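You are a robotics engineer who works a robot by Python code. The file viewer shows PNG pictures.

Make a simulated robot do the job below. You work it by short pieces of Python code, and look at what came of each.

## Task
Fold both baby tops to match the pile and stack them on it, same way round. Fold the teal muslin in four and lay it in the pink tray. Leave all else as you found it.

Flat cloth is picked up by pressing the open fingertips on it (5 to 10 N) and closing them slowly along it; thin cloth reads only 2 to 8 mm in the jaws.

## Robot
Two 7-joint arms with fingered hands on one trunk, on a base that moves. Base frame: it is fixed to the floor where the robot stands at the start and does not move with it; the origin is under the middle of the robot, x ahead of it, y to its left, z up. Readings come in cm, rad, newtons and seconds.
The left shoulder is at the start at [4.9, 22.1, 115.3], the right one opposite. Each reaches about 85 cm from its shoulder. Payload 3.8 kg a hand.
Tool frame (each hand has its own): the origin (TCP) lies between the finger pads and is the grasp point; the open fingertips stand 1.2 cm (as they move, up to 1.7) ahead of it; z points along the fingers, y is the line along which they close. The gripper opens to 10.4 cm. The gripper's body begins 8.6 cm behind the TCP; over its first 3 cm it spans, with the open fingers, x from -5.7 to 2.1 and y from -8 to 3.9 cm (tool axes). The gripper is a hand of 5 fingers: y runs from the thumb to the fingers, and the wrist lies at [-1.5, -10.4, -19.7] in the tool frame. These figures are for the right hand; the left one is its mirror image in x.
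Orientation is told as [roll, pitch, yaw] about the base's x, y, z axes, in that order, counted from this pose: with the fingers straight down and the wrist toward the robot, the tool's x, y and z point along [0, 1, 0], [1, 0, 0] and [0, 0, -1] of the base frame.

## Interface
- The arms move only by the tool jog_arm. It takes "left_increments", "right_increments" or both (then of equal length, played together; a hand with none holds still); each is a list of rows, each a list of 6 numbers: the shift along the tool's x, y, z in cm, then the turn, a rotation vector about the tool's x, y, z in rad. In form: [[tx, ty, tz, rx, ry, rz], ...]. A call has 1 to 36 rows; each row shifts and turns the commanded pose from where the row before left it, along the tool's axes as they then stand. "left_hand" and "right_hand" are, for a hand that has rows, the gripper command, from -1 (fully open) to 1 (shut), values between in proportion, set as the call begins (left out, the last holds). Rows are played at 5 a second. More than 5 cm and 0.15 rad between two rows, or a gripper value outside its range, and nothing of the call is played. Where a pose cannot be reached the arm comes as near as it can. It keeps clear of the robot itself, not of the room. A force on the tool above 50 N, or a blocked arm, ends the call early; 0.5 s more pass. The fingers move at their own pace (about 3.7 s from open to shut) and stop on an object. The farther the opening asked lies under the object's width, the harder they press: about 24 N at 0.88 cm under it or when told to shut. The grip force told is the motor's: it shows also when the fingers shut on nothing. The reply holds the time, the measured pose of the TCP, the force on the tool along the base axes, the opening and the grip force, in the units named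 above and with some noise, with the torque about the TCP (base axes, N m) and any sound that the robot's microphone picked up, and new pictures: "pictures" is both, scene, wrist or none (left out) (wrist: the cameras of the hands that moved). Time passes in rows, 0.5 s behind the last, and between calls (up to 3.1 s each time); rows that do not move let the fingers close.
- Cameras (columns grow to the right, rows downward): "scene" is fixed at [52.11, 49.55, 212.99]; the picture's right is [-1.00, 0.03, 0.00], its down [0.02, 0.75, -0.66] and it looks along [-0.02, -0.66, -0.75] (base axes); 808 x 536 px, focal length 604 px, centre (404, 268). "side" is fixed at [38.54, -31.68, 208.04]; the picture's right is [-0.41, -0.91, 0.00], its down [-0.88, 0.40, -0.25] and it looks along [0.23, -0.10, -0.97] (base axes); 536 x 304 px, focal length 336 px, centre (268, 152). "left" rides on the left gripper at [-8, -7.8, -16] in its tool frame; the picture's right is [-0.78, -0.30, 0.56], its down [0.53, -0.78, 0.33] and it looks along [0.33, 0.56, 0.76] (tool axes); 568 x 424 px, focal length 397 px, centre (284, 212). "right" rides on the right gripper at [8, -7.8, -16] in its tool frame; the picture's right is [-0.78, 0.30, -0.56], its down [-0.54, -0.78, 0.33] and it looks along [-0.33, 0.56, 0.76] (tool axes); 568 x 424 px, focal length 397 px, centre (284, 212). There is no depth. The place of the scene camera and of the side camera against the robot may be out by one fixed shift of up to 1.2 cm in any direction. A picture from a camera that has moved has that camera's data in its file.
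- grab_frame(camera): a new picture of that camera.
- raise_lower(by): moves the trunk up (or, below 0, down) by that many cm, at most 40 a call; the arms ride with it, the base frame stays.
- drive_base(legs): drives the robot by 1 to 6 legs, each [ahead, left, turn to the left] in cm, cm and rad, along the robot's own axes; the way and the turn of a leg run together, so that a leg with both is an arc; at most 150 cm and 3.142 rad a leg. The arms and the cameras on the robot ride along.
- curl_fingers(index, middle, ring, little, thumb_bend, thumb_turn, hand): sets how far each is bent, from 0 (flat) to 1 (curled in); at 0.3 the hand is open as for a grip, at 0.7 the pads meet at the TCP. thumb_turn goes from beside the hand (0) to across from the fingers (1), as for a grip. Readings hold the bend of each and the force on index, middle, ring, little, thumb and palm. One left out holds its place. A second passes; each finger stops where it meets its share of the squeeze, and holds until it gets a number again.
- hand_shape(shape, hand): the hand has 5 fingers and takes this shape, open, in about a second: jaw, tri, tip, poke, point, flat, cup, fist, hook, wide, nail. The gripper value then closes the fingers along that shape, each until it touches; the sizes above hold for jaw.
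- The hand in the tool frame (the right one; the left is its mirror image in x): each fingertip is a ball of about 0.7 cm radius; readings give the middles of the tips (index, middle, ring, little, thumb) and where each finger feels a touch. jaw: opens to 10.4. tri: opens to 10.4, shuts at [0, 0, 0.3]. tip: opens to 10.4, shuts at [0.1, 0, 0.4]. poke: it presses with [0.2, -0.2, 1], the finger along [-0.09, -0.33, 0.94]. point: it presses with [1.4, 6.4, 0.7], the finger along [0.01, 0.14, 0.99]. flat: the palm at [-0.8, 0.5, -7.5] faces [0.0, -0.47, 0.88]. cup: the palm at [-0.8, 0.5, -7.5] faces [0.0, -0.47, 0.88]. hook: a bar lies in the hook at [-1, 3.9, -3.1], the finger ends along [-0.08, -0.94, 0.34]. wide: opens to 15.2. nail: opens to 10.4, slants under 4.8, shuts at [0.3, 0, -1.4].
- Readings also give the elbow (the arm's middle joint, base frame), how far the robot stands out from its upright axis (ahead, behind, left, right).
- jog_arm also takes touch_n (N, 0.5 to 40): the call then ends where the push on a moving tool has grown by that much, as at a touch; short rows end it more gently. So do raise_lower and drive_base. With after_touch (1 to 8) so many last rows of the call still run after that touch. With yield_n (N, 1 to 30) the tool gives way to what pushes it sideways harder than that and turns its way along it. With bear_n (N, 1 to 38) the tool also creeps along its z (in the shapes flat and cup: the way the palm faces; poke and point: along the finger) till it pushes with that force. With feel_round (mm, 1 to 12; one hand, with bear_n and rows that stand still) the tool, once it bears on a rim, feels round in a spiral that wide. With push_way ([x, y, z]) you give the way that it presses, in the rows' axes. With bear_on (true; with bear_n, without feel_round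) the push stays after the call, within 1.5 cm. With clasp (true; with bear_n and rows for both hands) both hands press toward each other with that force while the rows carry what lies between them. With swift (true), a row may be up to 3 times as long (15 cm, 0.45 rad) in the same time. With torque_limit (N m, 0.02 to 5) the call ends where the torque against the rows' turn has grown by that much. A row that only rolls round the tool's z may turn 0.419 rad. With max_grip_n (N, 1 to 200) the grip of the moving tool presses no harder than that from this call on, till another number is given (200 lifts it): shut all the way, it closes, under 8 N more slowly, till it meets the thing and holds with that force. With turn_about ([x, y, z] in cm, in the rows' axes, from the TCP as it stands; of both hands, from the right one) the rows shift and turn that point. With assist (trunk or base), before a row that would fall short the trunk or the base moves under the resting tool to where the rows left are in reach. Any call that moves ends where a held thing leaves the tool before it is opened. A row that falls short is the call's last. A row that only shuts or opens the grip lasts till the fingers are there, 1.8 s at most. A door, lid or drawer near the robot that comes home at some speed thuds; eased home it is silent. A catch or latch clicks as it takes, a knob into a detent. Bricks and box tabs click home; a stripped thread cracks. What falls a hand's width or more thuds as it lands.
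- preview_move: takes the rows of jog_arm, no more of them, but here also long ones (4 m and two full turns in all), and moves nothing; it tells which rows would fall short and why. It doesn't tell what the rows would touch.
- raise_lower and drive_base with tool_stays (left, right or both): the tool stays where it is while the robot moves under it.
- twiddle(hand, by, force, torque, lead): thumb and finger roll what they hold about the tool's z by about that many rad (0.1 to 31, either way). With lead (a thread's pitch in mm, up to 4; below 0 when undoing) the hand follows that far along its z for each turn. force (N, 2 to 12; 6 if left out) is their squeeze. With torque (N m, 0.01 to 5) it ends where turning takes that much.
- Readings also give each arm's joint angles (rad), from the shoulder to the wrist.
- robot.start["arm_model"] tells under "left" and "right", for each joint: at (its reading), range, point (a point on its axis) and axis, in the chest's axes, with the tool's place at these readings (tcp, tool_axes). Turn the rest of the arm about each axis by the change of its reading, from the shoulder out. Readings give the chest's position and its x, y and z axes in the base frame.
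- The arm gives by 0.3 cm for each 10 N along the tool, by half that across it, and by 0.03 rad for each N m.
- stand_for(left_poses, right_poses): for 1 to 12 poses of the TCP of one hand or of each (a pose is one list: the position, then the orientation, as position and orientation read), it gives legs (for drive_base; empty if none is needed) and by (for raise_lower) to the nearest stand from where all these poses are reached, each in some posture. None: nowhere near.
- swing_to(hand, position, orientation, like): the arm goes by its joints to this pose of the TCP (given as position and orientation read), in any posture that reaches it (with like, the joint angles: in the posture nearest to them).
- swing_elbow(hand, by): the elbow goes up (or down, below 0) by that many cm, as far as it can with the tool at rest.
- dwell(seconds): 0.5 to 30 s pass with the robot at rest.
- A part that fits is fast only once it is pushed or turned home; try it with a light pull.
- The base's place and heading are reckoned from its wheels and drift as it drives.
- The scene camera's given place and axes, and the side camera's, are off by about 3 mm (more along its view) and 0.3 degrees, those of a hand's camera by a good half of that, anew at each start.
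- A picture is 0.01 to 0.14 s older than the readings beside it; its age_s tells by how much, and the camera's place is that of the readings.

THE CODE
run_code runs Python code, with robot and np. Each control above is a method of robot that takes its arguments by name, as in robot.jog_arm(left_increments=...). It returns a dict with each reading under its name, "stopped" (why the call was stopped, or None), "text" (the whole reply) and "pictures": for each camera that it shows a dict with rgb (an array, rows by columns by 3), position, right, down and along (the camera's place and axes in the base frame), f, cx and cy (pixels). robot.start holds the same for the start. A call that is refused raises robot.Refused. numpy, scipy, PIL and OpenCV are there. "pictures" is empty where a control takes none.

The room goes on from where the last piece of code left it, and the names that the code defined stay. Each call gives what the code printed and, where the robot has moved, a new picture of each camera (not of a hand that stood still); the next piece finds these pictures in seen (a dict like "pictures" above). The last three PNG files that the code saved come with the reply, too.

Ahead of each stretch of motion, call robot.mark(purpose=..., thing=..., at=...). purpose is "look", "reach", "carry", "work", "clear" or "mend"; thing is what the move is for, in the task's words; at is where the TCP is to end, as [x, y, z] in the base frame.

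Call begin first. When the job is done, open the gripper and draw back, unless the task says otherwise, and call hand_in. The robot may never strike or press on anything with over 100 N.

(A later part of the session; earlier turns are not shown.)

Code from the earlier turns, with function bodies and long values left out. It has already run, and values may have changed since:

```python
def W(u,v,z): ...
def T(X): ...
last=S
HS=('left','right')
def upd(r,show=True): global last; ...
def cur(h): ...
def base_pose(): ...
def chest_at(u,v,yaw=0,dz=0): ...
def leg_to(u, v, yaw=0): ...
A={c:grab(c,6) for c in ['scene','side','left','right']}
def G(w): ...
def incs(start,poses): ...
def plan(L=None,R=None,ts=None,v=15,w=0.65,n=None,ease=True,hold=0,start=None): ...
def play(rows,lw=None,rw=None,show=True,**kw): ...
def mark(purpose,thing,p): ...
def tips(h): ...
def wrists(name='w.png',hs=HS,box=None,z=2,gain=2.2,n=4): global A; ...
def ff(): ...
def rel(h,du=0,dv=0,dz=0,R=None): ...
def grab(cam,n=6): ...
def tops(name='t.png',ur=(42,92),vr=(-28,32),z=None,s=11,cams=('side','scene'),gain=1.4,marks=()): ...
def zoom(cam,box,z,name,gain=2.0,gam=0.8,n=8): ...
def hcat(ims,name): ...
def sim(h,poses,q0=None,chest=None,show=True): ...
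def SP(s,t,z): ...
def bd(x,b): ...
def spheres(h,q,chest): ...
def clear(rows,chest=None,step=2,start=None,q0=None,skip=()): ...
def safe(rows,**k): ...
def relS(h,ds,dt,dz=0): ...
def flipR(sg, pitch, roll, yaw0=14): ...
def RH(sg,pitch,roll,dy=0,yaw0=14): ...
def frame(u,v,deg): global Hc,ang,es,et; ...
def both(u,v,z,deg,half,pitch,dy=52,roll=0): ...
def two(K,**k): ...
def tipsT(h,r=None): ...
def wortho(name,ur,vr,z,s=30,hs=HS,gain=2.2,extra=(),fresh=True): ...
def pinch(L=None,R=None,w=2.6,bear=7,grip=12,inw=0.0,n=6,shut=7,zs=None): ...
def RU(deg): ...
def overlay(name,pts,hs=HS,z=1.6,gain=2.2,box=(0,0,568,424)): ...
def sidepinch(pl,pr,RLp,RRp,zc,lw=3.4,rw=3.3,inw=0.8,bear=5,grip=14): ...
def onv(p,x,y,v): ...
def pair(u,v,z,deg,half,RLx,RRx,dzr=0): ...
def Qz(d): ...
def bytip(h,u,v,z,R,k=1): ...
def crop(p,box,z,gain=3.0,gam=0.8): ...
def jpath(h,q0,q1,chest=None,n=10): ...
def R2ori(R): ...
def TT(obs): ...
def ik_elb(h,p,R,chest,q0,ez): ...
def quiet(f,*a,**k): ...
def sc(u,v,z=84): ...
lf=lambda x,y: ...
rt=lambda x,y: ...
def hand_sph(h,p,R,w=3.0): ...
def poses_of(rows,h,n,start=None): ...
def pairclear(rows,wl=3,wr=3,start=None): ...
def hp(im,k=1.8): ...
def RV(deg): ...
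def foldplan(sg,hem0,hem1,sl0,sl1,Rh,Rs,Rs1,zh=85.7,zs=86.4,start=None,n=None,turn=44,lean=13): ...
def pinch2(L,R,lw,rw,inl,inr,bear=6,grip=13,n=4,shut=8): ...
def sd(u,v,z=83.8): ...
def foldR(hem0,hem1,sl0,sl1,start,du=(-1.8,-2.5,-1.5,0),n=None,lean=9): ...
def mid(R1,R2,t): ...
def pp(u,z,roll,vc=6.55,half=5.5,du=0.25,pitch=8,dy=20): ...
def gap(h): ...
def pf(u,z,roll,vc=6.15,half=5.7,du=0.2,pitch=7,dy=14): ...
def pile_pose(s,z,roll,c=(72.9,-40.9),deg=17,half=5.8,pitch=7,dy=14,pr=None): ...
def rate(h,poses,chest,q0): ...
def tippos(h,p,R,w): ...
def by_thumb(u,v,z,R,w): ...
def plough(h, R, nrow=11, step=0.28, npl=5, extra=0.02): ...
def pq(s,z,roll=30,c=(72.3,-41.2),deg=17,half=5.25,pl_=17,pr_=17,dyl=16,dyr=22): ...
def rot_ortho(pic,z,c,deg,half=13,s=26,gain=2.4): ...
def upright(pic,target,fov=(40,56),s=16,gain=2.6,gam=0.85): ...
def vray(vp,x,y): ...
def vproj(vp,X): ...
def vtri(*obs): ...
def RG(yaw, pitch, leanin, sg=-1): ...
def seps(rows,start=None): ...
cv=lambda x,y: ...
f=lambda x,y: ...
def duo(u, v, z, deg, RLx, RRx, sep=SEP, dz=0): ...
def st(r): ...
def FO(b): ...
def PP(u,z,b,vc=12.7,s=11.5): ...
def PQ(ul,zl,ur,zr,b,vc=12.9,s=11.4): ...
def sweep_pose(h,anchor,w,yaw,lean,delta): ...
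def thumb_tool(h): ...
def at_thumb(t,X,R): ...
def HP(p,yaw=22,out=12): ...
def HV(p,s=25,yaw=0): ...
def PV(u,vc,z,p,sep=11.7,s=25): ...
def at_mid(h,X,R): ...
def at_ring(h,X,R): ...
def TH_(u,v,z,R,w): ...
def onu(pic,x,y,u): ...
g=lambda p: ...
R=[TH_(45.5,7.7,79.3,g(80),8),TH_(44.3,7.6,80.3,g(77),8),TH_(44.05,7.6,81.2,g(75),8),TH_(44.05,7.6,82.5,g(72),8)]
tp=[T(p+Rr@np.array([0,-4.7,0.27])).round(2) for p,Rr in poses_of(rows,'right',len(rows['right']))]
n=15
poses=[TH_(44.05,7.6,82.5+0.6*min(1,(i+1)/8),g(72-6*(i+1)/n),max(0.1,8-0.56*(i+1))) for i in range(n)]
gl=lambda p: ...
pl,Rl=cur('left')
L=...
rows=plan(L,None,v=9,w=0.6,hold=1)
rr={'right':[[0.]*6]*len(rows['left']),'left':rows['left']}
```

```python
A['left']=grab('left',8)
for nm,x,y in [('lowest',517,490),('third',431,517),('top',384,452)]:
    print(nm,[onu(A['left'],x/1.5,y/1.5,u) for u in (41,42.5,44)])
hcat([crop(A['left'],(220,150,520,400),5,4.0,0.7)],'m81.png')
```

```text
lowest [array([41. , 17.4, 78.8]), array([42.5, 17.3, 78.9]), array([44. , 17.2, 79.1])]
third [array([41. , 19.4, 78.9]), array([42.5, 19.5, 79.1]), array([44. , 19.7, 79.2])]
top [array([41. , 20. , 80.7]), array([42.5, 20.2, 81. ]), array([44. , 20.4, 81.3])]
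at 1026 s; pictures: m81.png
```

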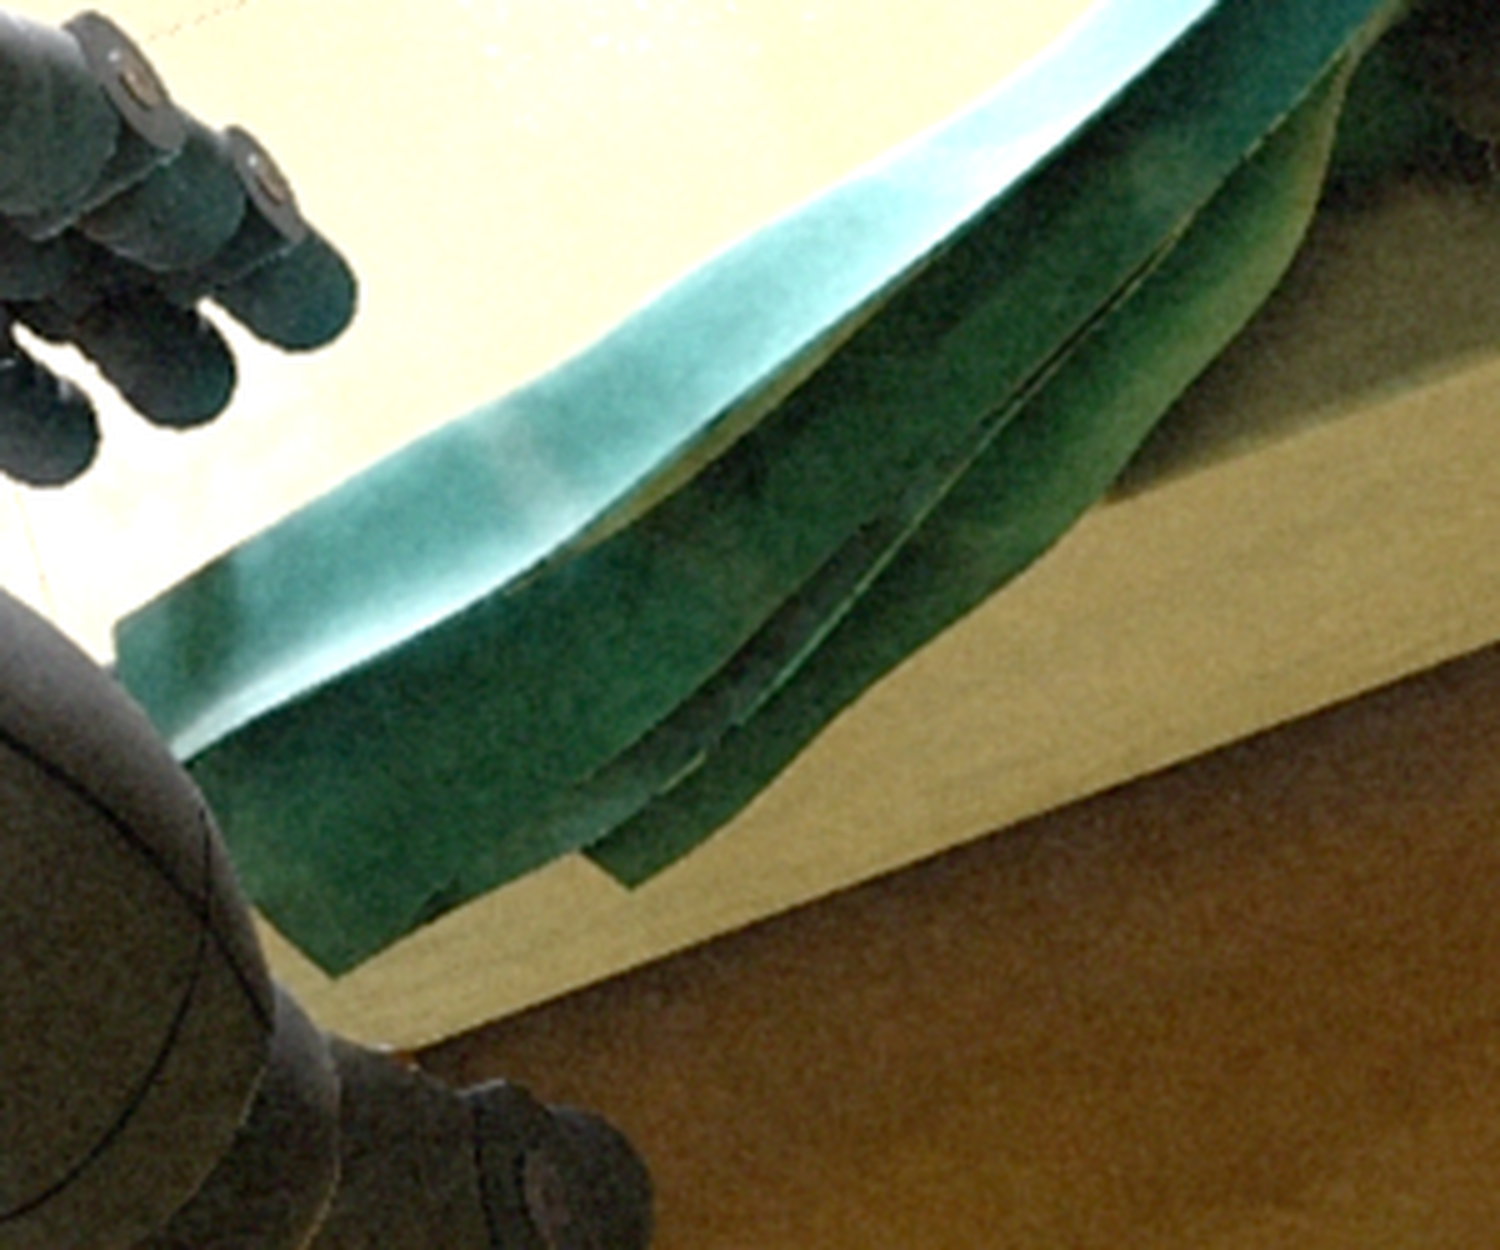

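```python
gl=lambda p:HV(p,27)[0]
L=[TH_(45.2,16.3,77.8,gl(79),8),TH_(45.0,16.2,79.4,gl(78),8),TH_(44.05,16.4,80.4,gl(76),8),TH_(43.8,16.7,81.3,gl(74),8),TH_(43.8,17.0,82.5,gl(72),8)]
rows=plan(L,None,v=4,w=0.4,hold=1)
tp=[T(p+Rr@np.array([0,-4.7,0.27])).round(2) for p,Rr in poses_of(rows,'left',len(rows['left']))]
print(min(np.hypot(max(44.8-x[0],0),max(80.7-x[2],0)) for x in tp))
rr={'right':[[0.]*6]*len(rows['left']),'left':rows['left']}
if safe(rows,skip=('table',)) and pairclear(rr,8,0)>2:
    play(rows,touch_n=5)
    print([x.round(1) for x in tipsT('left')],last['left_finger forces'])
    wrists('m82.png',z=1.5,box=(0,0,568,424),gain=3)
```

```text
0.781024967590672
 clearance left {} ikerr 0.0
preview 18 rows: every row is in reach
left fingertips at the last pose, as now bent (base frame): [[48.7, 7.8, 91.5], [49.7, 9.1, 91.2], [50.5, 10.7, 91.2], [50.3, 12.8, 91.3], [46.1, 8.8, 82.4]]
 hand-hand (3.8, 'cam', 'cam', 11)
t 1030.5 stopped None
   L uvz [44.96 17.14 86.96] F [-0.5, -0.3, 0.0] w 8.12 g 0.0 q [-0.17  0.15 -0.34  1.52 -0.01  0.68  0.24] elb [-2. 38. 95.]
   R uvz [44.08  7.46 83.9 ] F [-0.1, 0.5, 0.6] w 0.0 g 13.5 q [ 0.12  0.54 -0.96  1.54 -2.06 -0.83  2.66] elb [  5. -22.  97.]
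[array([46.5, 16.5, 91.4]), array([47.2, 17.9, 91.2]), array([47.6, 19.7, 91.1]), array([47.1, 21.6, 91.2]), array([43.7, 17. , 82.4])] [0.0, 0.0, 0.1, 0.0, 0.0, 0.1]
at 1030 s; pictures: scene, left, side, m82.png
```

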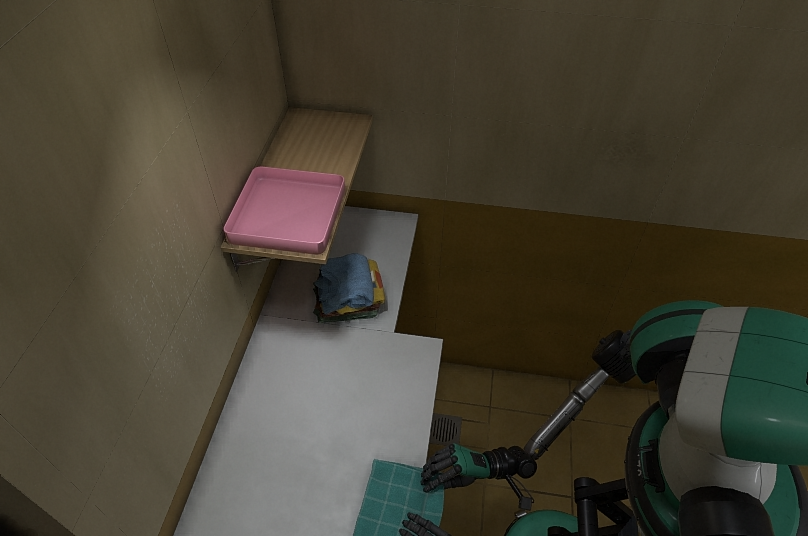

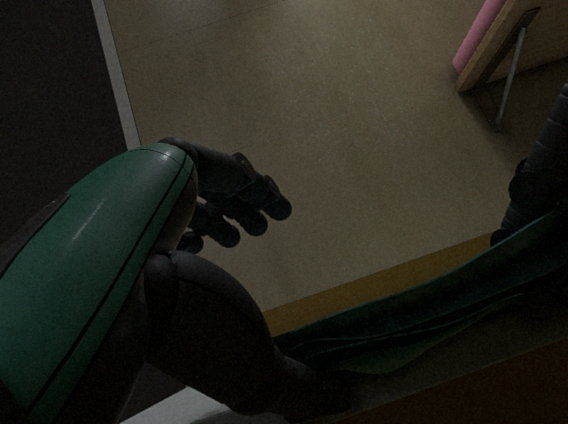

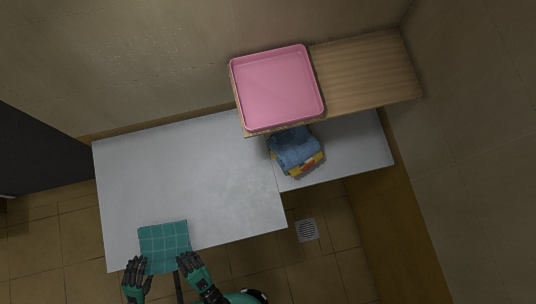

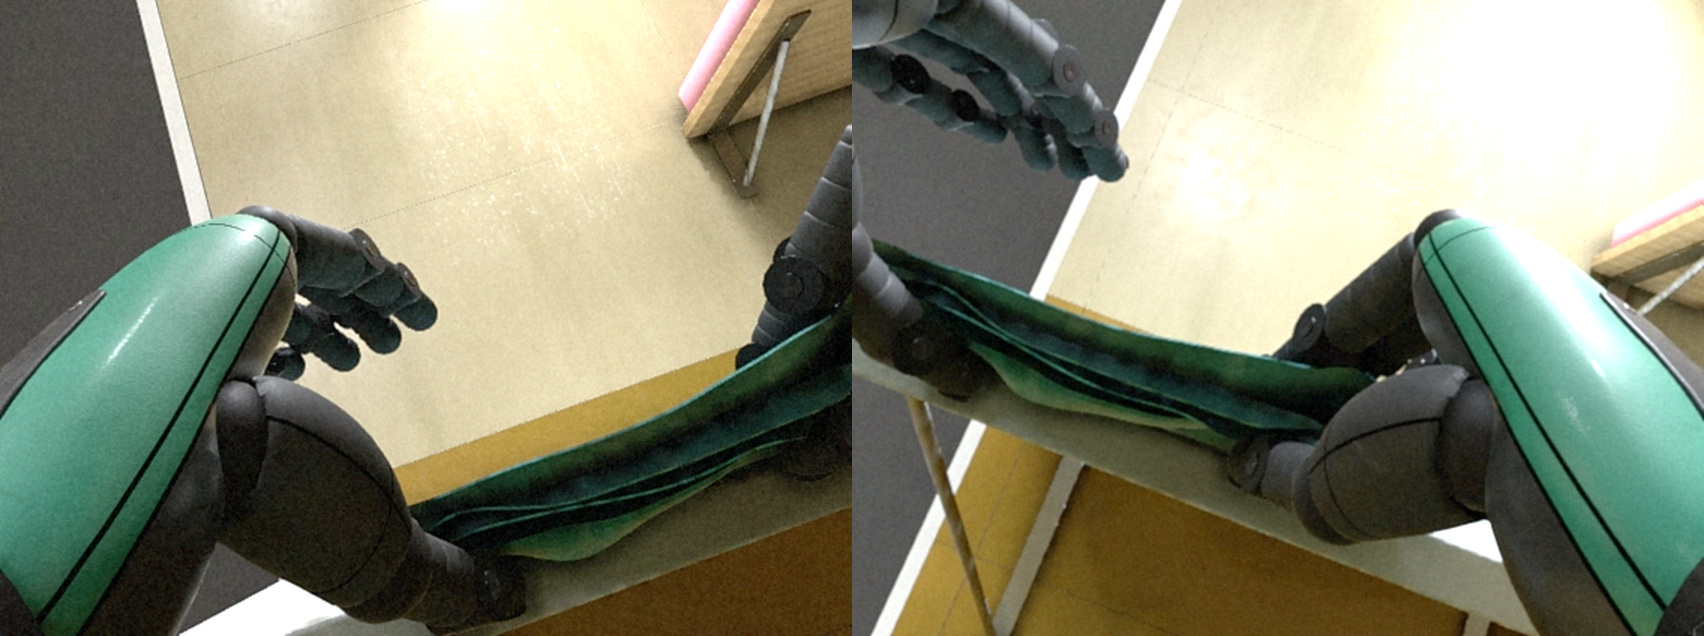

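```python
n=15
poses=[TH_(43.8,17.0+0.4*min(1,(i+1)/8),82.5+0.7*min(1,(i+1)/8),gl(72-6*(i+1)/n),max(0.1,8-0.56*(i+1))) for i in range(n)]
rows={'left':incs(cur('left'),poses)+[[0.]*6]*3}
if safe(rows,skip=('table',)):
    mark('reach','teal muslin',poses[-1][0])
    play(rows,lw=0,max_grip_n=14,show=False)
    print(gap('left'))
    pl=T(cur('left')[0]);pr=T(cur('right')[0]);print(pl,pr)
    gr=lambda p:HV(p,25)[1]
    rows=plan([(W(pl[0]+1.5,pl[1],90),gl(58))],[(W(pr[0]+1.5,pr[1],90),gr(58))],v=6,w=0.4,hold=1)
    if safe(rows,skip=('table',)) and pairclear(rows,0,0)>2:
        mark('carry','teal muslin',W(pr[0]+1.5,pr[1],90))
        play(rows)
        print({h:gap(h) for h in HS})
        wrists('m83.png',z=1.5,box=(0,0,568,424),gain=3)
```

```text
clearance left {} ikerr 0.0
preview 18 rows: every row is in reach
left fingertips at the last pose, as now bent (base frame): [[48.2, 8.3, 88.3], [49.1, 9.6, 88.0], [49.8, 11.2, 87.9], [49.6, 13.3, 88.0], [44.6, 9.5, 79.5]]
(1.3, 14.2)
[43.88 17.54 84.02] [44.08  7.46 83.9 ]
 clearance left {} ikerr 0.0
 clearance right {} ikerr 0.0
preview 9 rows: every row is in reach
left fingertips at the last pose, as now bent (base frame): [[47.7, 8.2, 90.1], [48.9, 9.6, 89.8], [49.5, 11.2, 89.4], [49.4, 13.2, 89.6], [47.4, 8.9, 88.8]]
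right fingertips at the last pose, as now bent (base frame): [[46.6, -0.1, 90.3], [47.1, -1.8, 89.7], [46.9, -3.6, 89.4], [46.1, -5.4, 89.8], [46.0, -0.7, 88.9]]
 hand-hand (4.4, 'cam', 'cam', 0)
t 1036.5 stopped None
   L uvz [45.42 17.58 89.94] F [0.0, -0.1, 0.4] w 0.0 g 13.9 q [-0.24  0.21 -0.33  1.84  0.05  0.22  0.31] elb [-4. 40. 95.]
   R uvz [45.61  7.42 89.92] F [0.0, 0.5, -1.3] w 0.0 g 14.1 q [ 0.02  0.57 -0.75  1.85 -1.72 -0.52  2.33] elb [  3. -23.  98.]
{'left': (1.3, 13.9), 'right': (1.46, 14.1)}
at 1037 s; pictures: scene, right, left, side, m83.png
```

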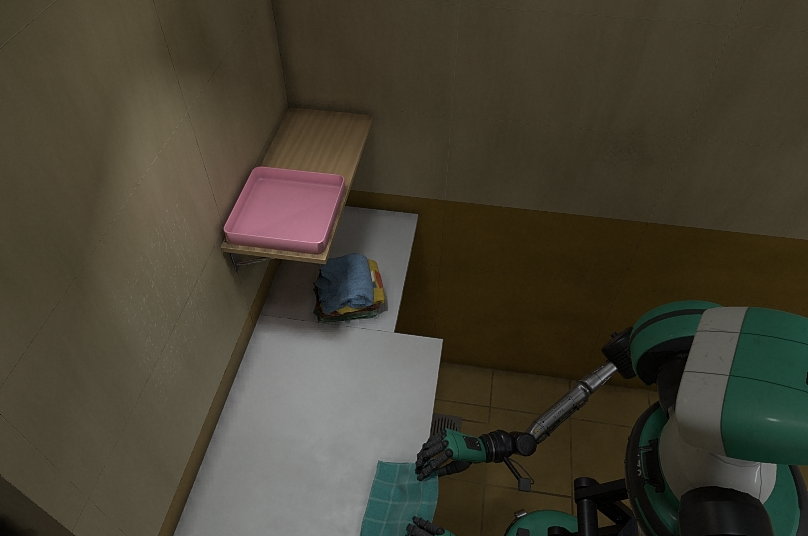

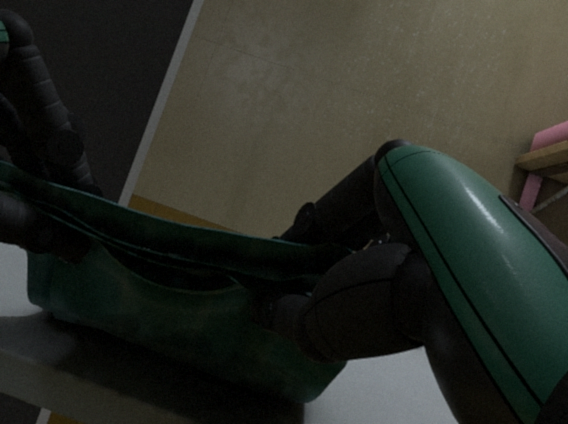

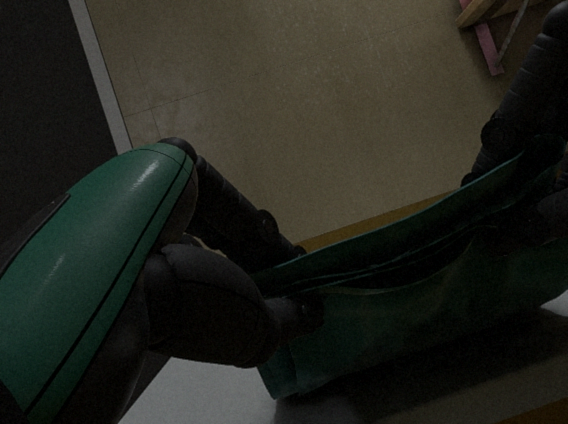

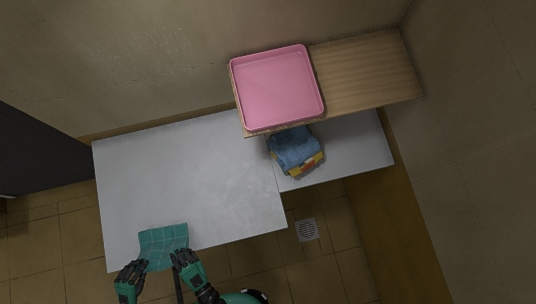

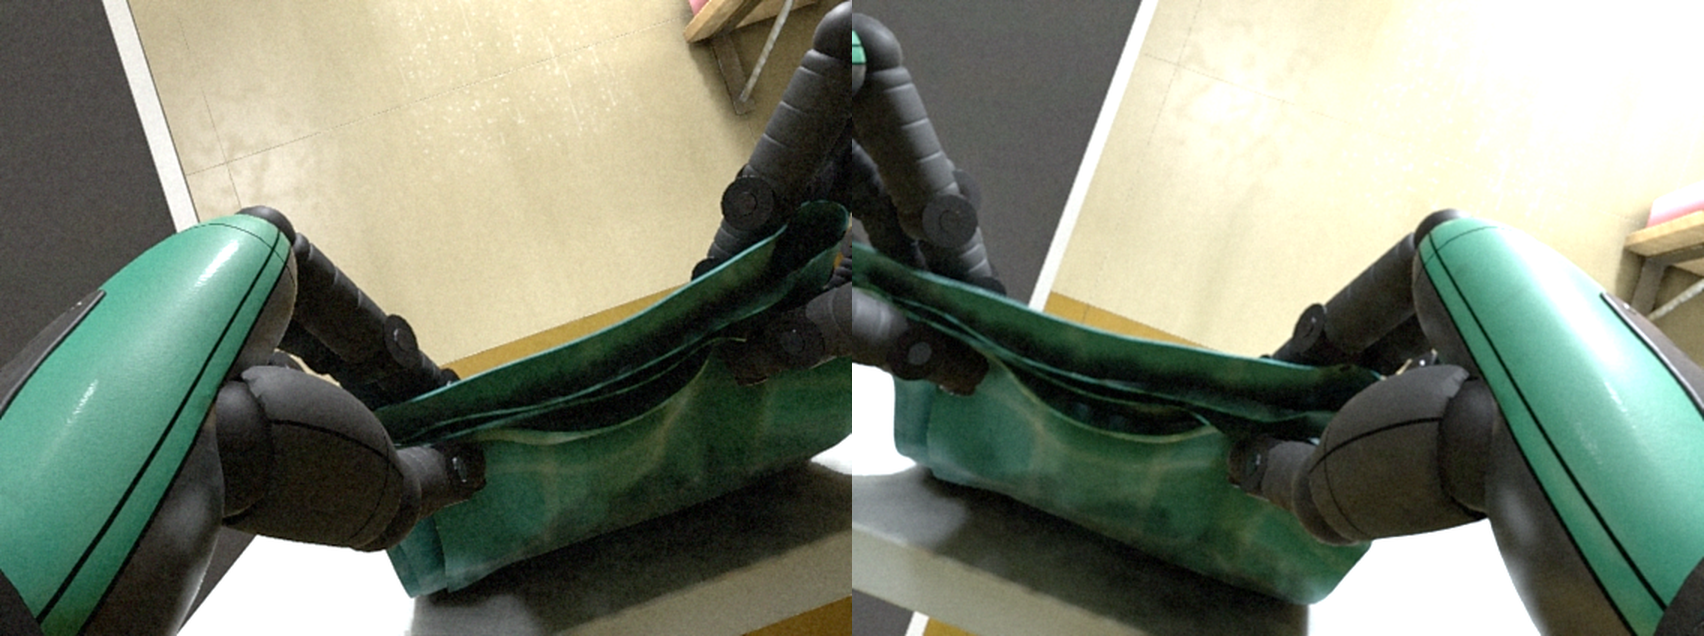

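```python
SEPM=10.1
def PM(u,vc,z,p,du=0,dz=0):
    return (W(u+du/2,vc+SEPM/2,z+dz/2),HV(p,27)[0]),(W(u-du/2,vc-SEPM/2,z-dz/2),HV(p,25)[1])
P=[PM(48.5,12.5,97,46),PM(52,12.5,107,38),PM(54,12.5,124,35)]
rows=plan([p[0] for p in P],[p[1] for p in P],v=13,w=0.45,hold=1)
ok=safe(rows,skip=('table',));d=pairclear(rows,0,0);qe=clear.q
ch2=chest_at(20,-16,0,14)
seq2=[PM(75,-16,138,35),PM(82,-30,138,37),PM(89.5,-37,137,40),PM(89.5,-37,132,40),PM(85,-37,128,38),PM(80.3,-37,122.3,35),PM(73,-37,128,35)]
for i,h in enumerate(HS):
    sim(h,[x[i] for x in seq2],qe[h],ch2);print(rate(h,[x[i] for x in seq2],ch2,qe[h]))
if ok and d>2:
    mark('carry','teal muslin',W(80.3,-42,122.3))
    r=play(rows,show=False)
    if not r['stopped']: upd(robot.raise_lower(by=14))
    print({h:gap(h) for h in HS},T(np.array(last['chest position'])))
    wrists('m84.png',z=1.5,box=(0,0,568,424),gain=2.6)
```

```text
clearance left {} ikerr 0.0
 clearance right {} ikerr 0.0
preview 26 rows: every row is in reach
left fingertips at the last pose, as now bent (base frame): [[56.3, 6.6, 124.1], [57.3, 8.0, 123.4], [57.6, 9.7, 122.9], [57.8, 11.7, 123.3], [55.6, 7.3, 123.1]]
right fingertips at the last pose, as now bent (base frame): [[55.0, -1.6, 124.2], [55.1, -3.3, 123.5], [54.7, -5.0, 123.1], [54.3, -6.8, 123.6], [53.9, -2.1, 123.1]]
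 hand-hand (4.7, 'cam', 'cam', 3)
[ 75. -11. 138.] q [ 1.21  0.83 -0.87  2.1   0.61 -1.03  1.22] err 0.0 elb [ 42.  25. 131.] wr [ 57.  -1. 146.]
[ 82. -25. 138.] q [ 1.41  0.36 -1.11  1.65  0.37 -1.01  1.32] err 0.0 elb [ 50.  13. 133.] wr [ 63. -15. 145.]
[ 90. -32. 137.] q [ 1.55  0.07 -1.28  1.12  0.31 -0.74  1.41] err 0.0 elb [ 51.   4. 137.] wr [ 71. -22. 143.]
[ 90. -32. 132.] q [ 1.44  0.07 -1.27  1.14  0.18 -0.72  1.46] err 0.0 elb [ 51.   4. 133.] wr [ 71. -22. 138.]
[ 85. -32. 128.] q [ 1.3   0.14 -1.23  1.37  0.08 -0.85  1.48] err 0.0 elb [ 50.   6. 129.] wr [ 66. -22. 135.]
[ 80. -32. 122.] q [ 1.11  0.18 -1.2   1.54 -0.04 -0.93  1.49] err 0.0 elb [ 48.   8. 125.] wr [ 62. -22. 130.]
[ 73. -32. 128.] q [ 1.16  0.23 -1.19  1.85  0.03 -1.21  1.48] err 0.0 elb [ 49.   9. 126.] wr [ 55. -22. 136.]
((np.float64(0.7), 'thumb', 'tray'), np.float64(0.0), array([ 1.16,  0.23, -1.19,  1.85,  0.03, -1.21,  1.48]))
[ 75. -21. 138.] q [ 1.37  0.8  -1.03  2.08  0.57 -1.09  1.3 ] err 0.0 elb [ 44. -58. 133.] wr [ 57. -31. 146.]
[ 82. -35. 138.] q [ 1.21  1.   -0.83  1.84  0.88 -0.75  0.87] err 0.0 elb [ 39. -63. 132.] wr [ 63. -45. 145.]
[ 90. -42. 137.] q [ 1.13  0.83 -0.64  1.46  1.12 -0.65  0.34] err 0.0 elb [ 42. -60. 129.] wr [ 70. -52. 143.]
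[ 90. -42. 132.] q [ 0.98  0.8  -0.55  1.48  1.08 -0.6   0.29] err 0.0 elb [ 41. -59. 126.] wr [ 70. -52. 138.]
[ 85. -42. 128.] q [ 0.79  0.94 -0.52  1.68  1.01 -0.55  0.45] err 0.0 elb [ 36. -62. 125.] wr [ 66. -52. 135.]
[ 80. -42. 122.] q [ 0.57  1.08 -0.49  1.84  0.9  -0.45  0.64] err 0.0 elb [ 32. -64. 125.] wr [ 62. -52. 130.]
[ 73. -42. 128.] q [ 0.3   1.43 -0.22  2.15  0.84 -0.43  1.  ] err 0.0 elb [ 26. -68. 133.] wr [ 55. -52. 136.]
((np.float64(0.8), 'thumb', 'tray'), np.float64(0.0), array([ 0.3 ,  1.43, -0.22,  2.15,  0.84, -0.43,  1.  ]))
t 1047.7 stopped None
   L uvz [ 54.15  17.5  137.83] F [0.0, -0.5, 0.2] w 0.0 g 13.8 q [ 0.73  0.2  -0.28  2.02  0.37 -1.3   0.57] elb [ 21.  40. 118.]
   R uvz [ 53.98   7.43 137.9 ] F [0.1, 0.5, -1.2] w 0.0 g 13.5 q [ 0.88  0.4  -0.52  2.01  0.39 -1.26  0.82] elb [ 23. -19. 122.]
{'left': (1.3, 13.8), 'right': (1.5, 13.5)} [ -5.    11.39 137.99]
at 1048 s; pictures: scene, right, left, side, m84.png
```

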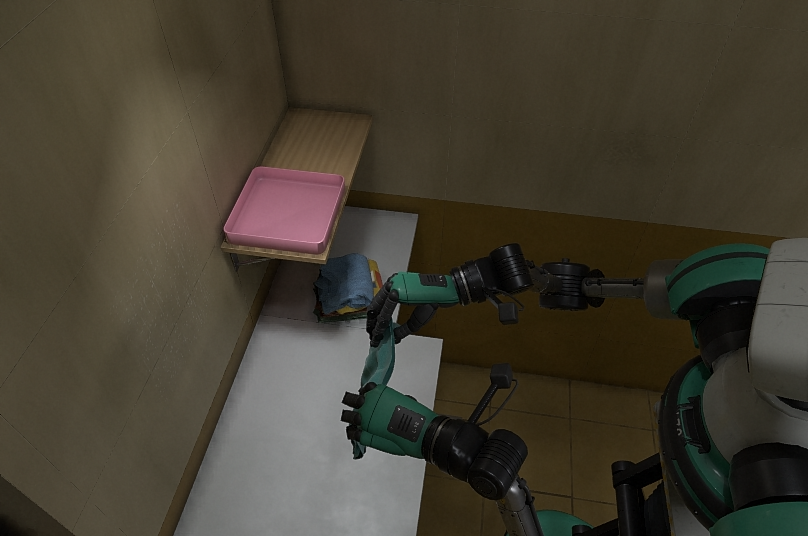

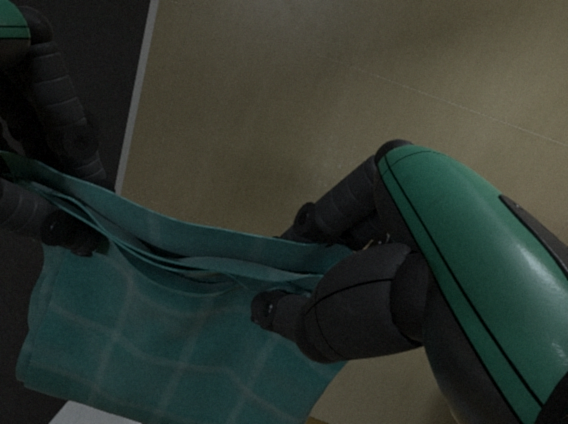

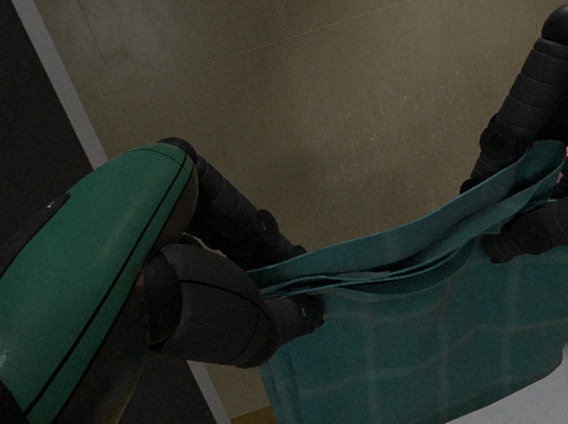

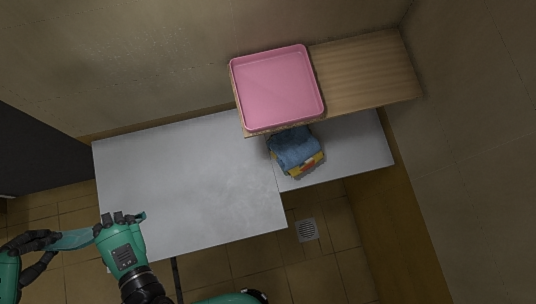

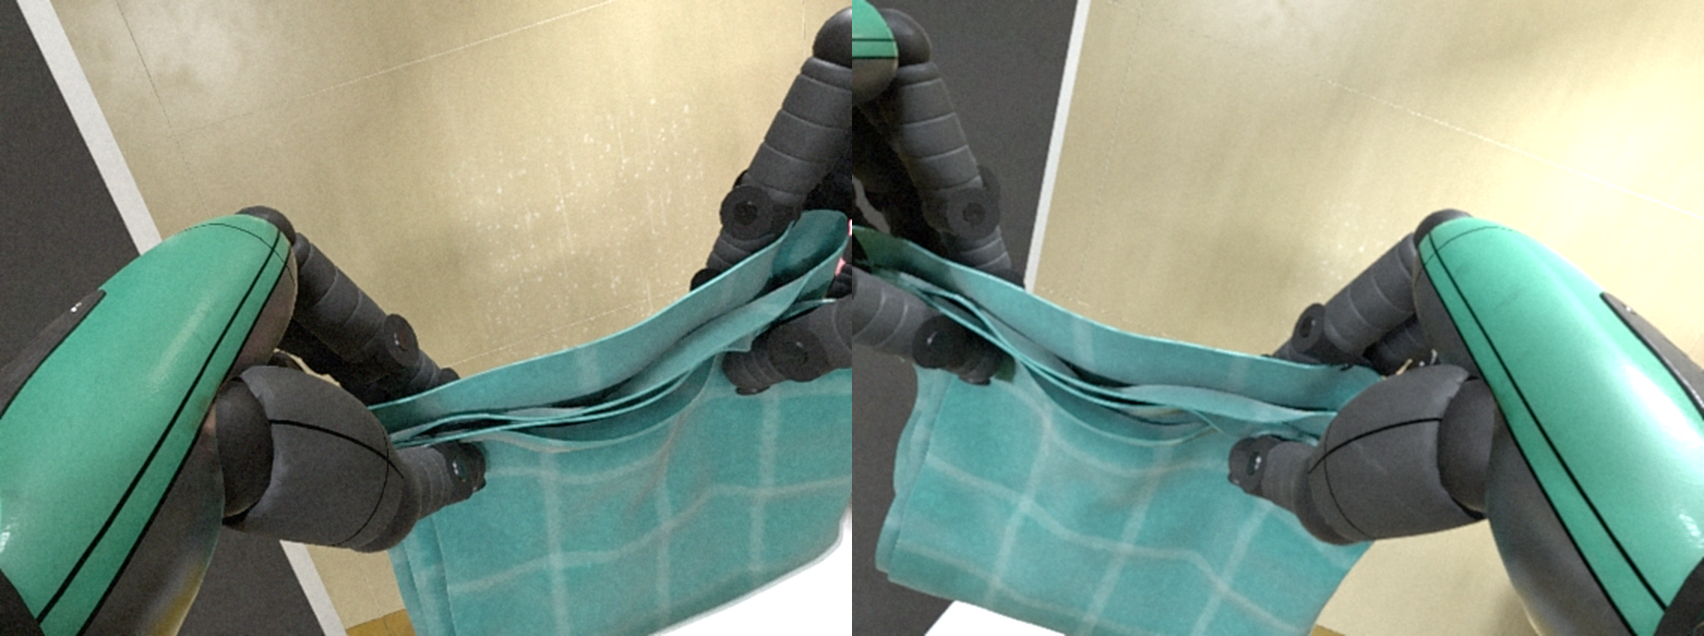

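```python
print(T(base_pose()[0]),leg_to(20,-16,0))
mark('carry','teal muslin',W(80.3,-42,122.3))
r=upd(robot.drive_base(legs=[leg_to(20,-16,0)]))
print({h:gap(h) for h in HS},T(base_pose()[0]),np.degrees(base_pose()[1]))
wrists('m85.png',z=1.5,box=(0,0,568,424),gain=2.6)
tops('m86.png',ur=(62,98),vr=(-52,-2),z=121.4,s=15)
```

```text
[-1.32 12.7   0.  ] [21.288182883488375, -28.72637085232095, -0.0025142422074102833]
t 1051.1 stopped None
   L uvz [ 76.12 -11.72 137.71] F [0.1, -0.1, 0.2] w 0.0 g 14.3 q [ 0.74  0.18 -0.31  2.03  0.34 -1.32  0.59] elb [ 43.  10. 119.]
   R uvz [ 75.98 -21.75 137.77] F [-0.1, 0.3, -1.4] w 0.0 g 13.6 q [ 0.86  0.43 -0.48  2.04  0.42 -1.27  0.82] elb [ 44. -49. 122.]
{'left': (1.3, 14.3), 'right': (1.5, 13.6)} [ 20.59 -16.52   0.  ] -10.14135297381557
at 1052 s; pictures: scene, right, left, side, m85.png, m86.png
```

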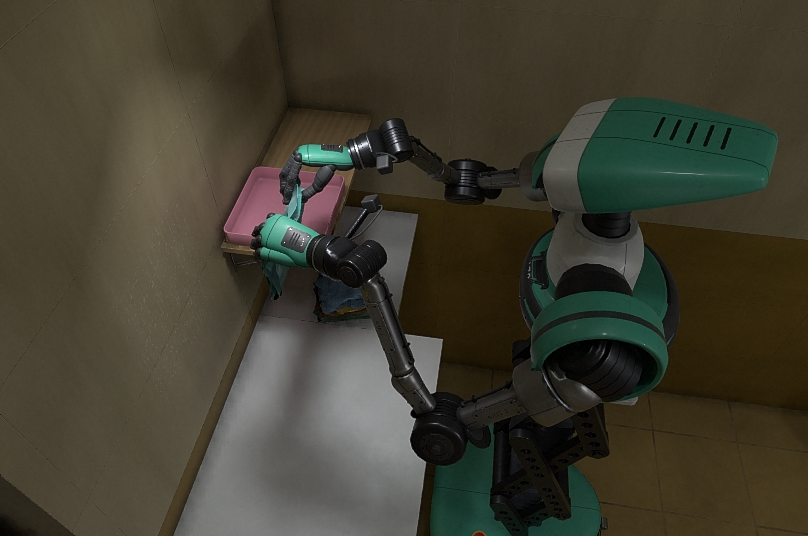

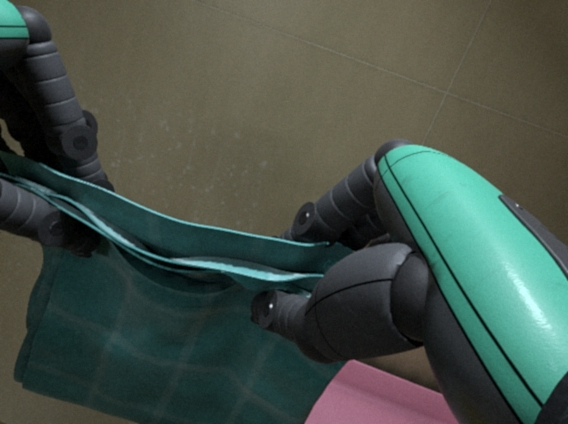

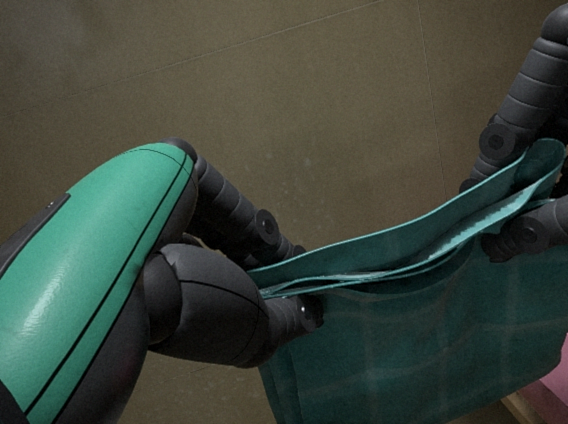

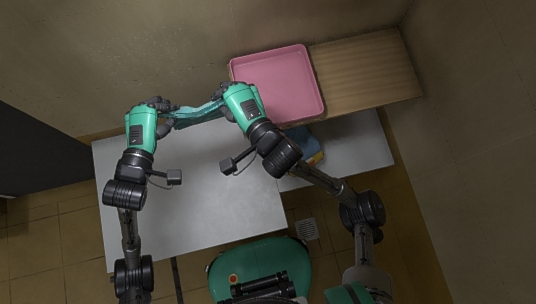

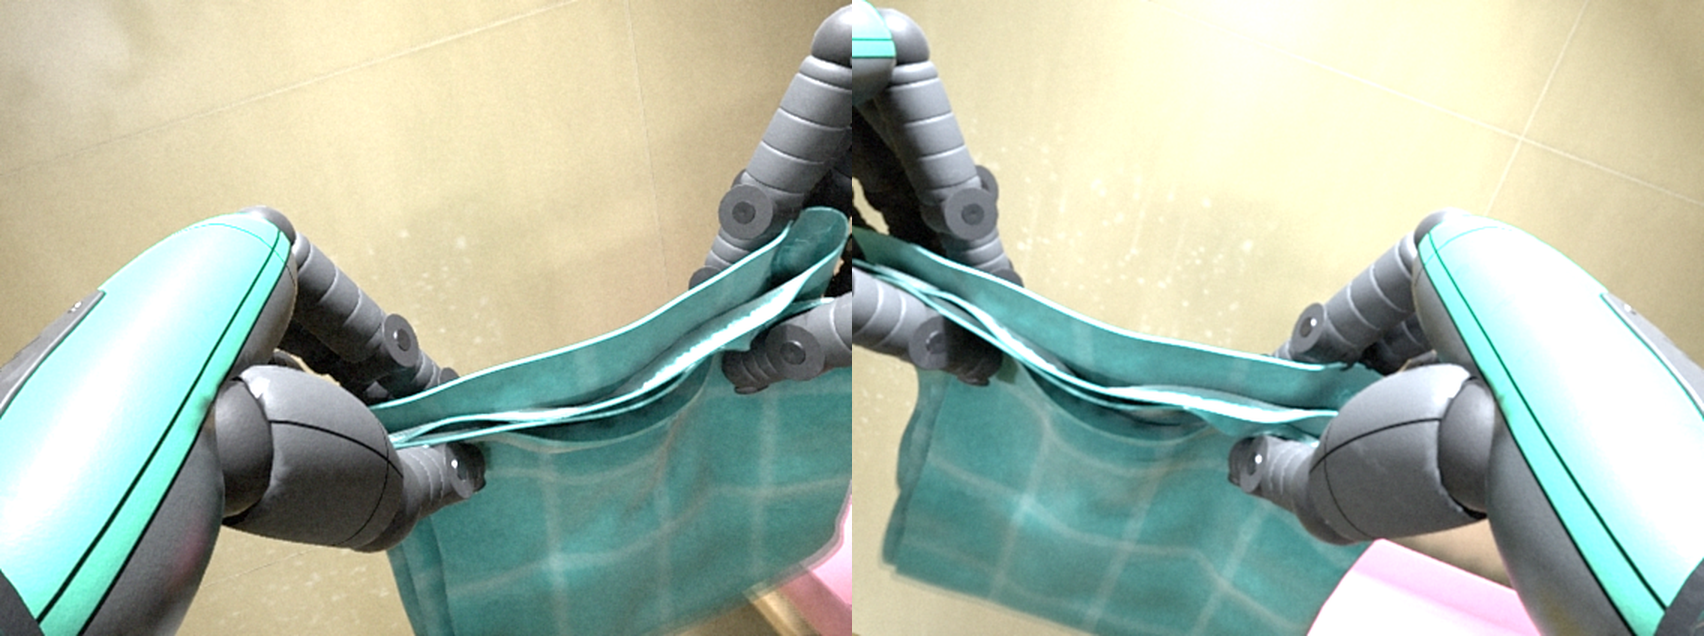

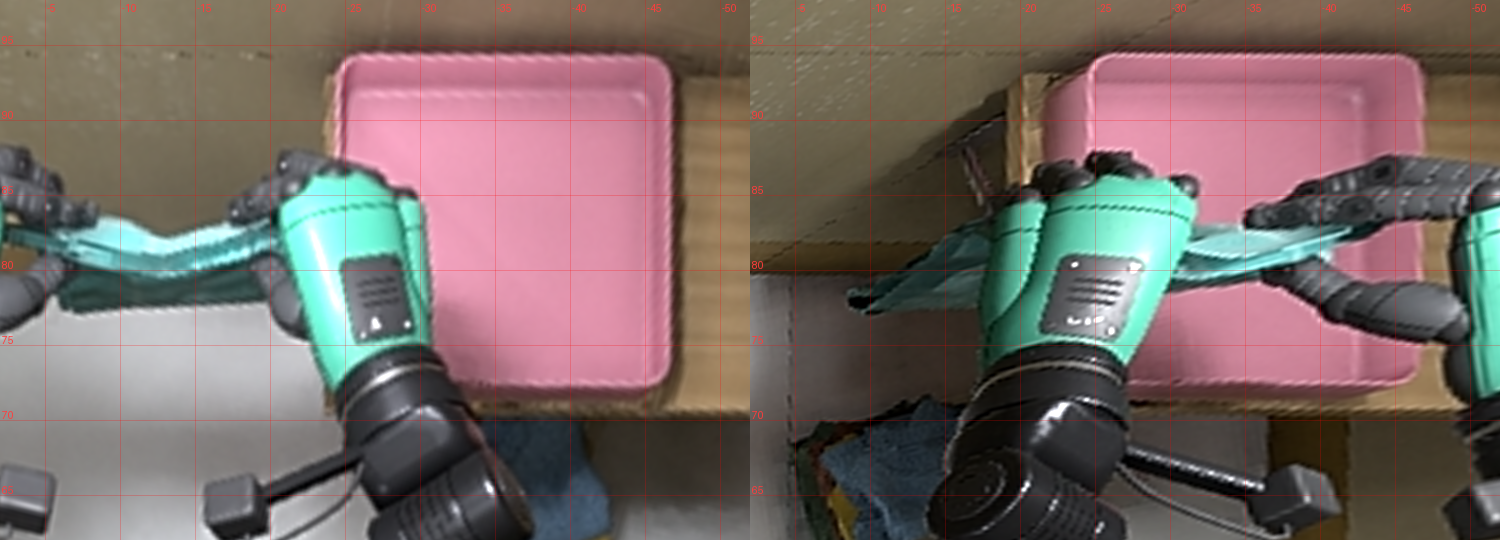

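```python
P=[PM(80,-25,138.5,36),PM(87,-34.5,138,39),PM(90.2,-36.8,135.5,42)]
rows=plan([p[0] for p in P],[p[1] for p in P],v=10,w=0.4,hold=3)
if safe(rows) and pairclear(rows,0,0)>2:
    mark('carry','teal muslin',W(80.3,-42,122.3))
    play(rows)
    print({h:gap(h) for h in HS})
    wrists('m87.png',z=1.5,box=(0,0,568,424),gain=1.8)
    tops('m88.png',ur=(66,102),vr=(-56,-18),z=121.4,s=18)
```

```text
clearance left {'wall': (np.float64(3.7), 'knuck', 24)} ikerr 0.0
 clearance right {'wall': (np.float64(3.9), 'knuck', 26)} ikerr 0.0
preview 27 rows: every row is in reach
left fingertips at the last pose, as now bent (base frame): [[82.6, -48.4, 135.9], [83.6, -47.0, 135.4], [84.0, -45.2, 134.8], [84.1, -43.3, 135.2], [81.9, -47.6, 134.8]]
right fingertips at the last pose, as now bent (base frame): [[81.5, -56.5, 135.9], [81.6, -58.3, 135.3], [81.2, -60.0, 134.9], [80.8, -61.8, 135.4], [80.4, -57.1, 134.8]]
 hand-hand (4.6, 'cam', 'cam', 0)
t 1058.2 stopped None
   L uvz [ 89.84 -31.76 135.86] F [-0.1, -0.2, 0.4] w 0.0 g 13.8 q [ 1.33 -0.03 -1.04  1.06  0.13 -0.71  1.24] elb [ 50.   2. 132.]
   R uvz [ 89.89 -41.81 135.76] F [-0.4, 0.4, -1.2] w 0.0 g 14.0 q [ 0.9   0.59 -0.27  1.42  0.99 -0.76  0.1 ] elb [ 42. -54. 125.]
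{'left': (1.3, 13.8), 'right': (1.5, 14.0)}
at 1059 s; pictures: scene, right, left, side, m87.png, m88.png
```

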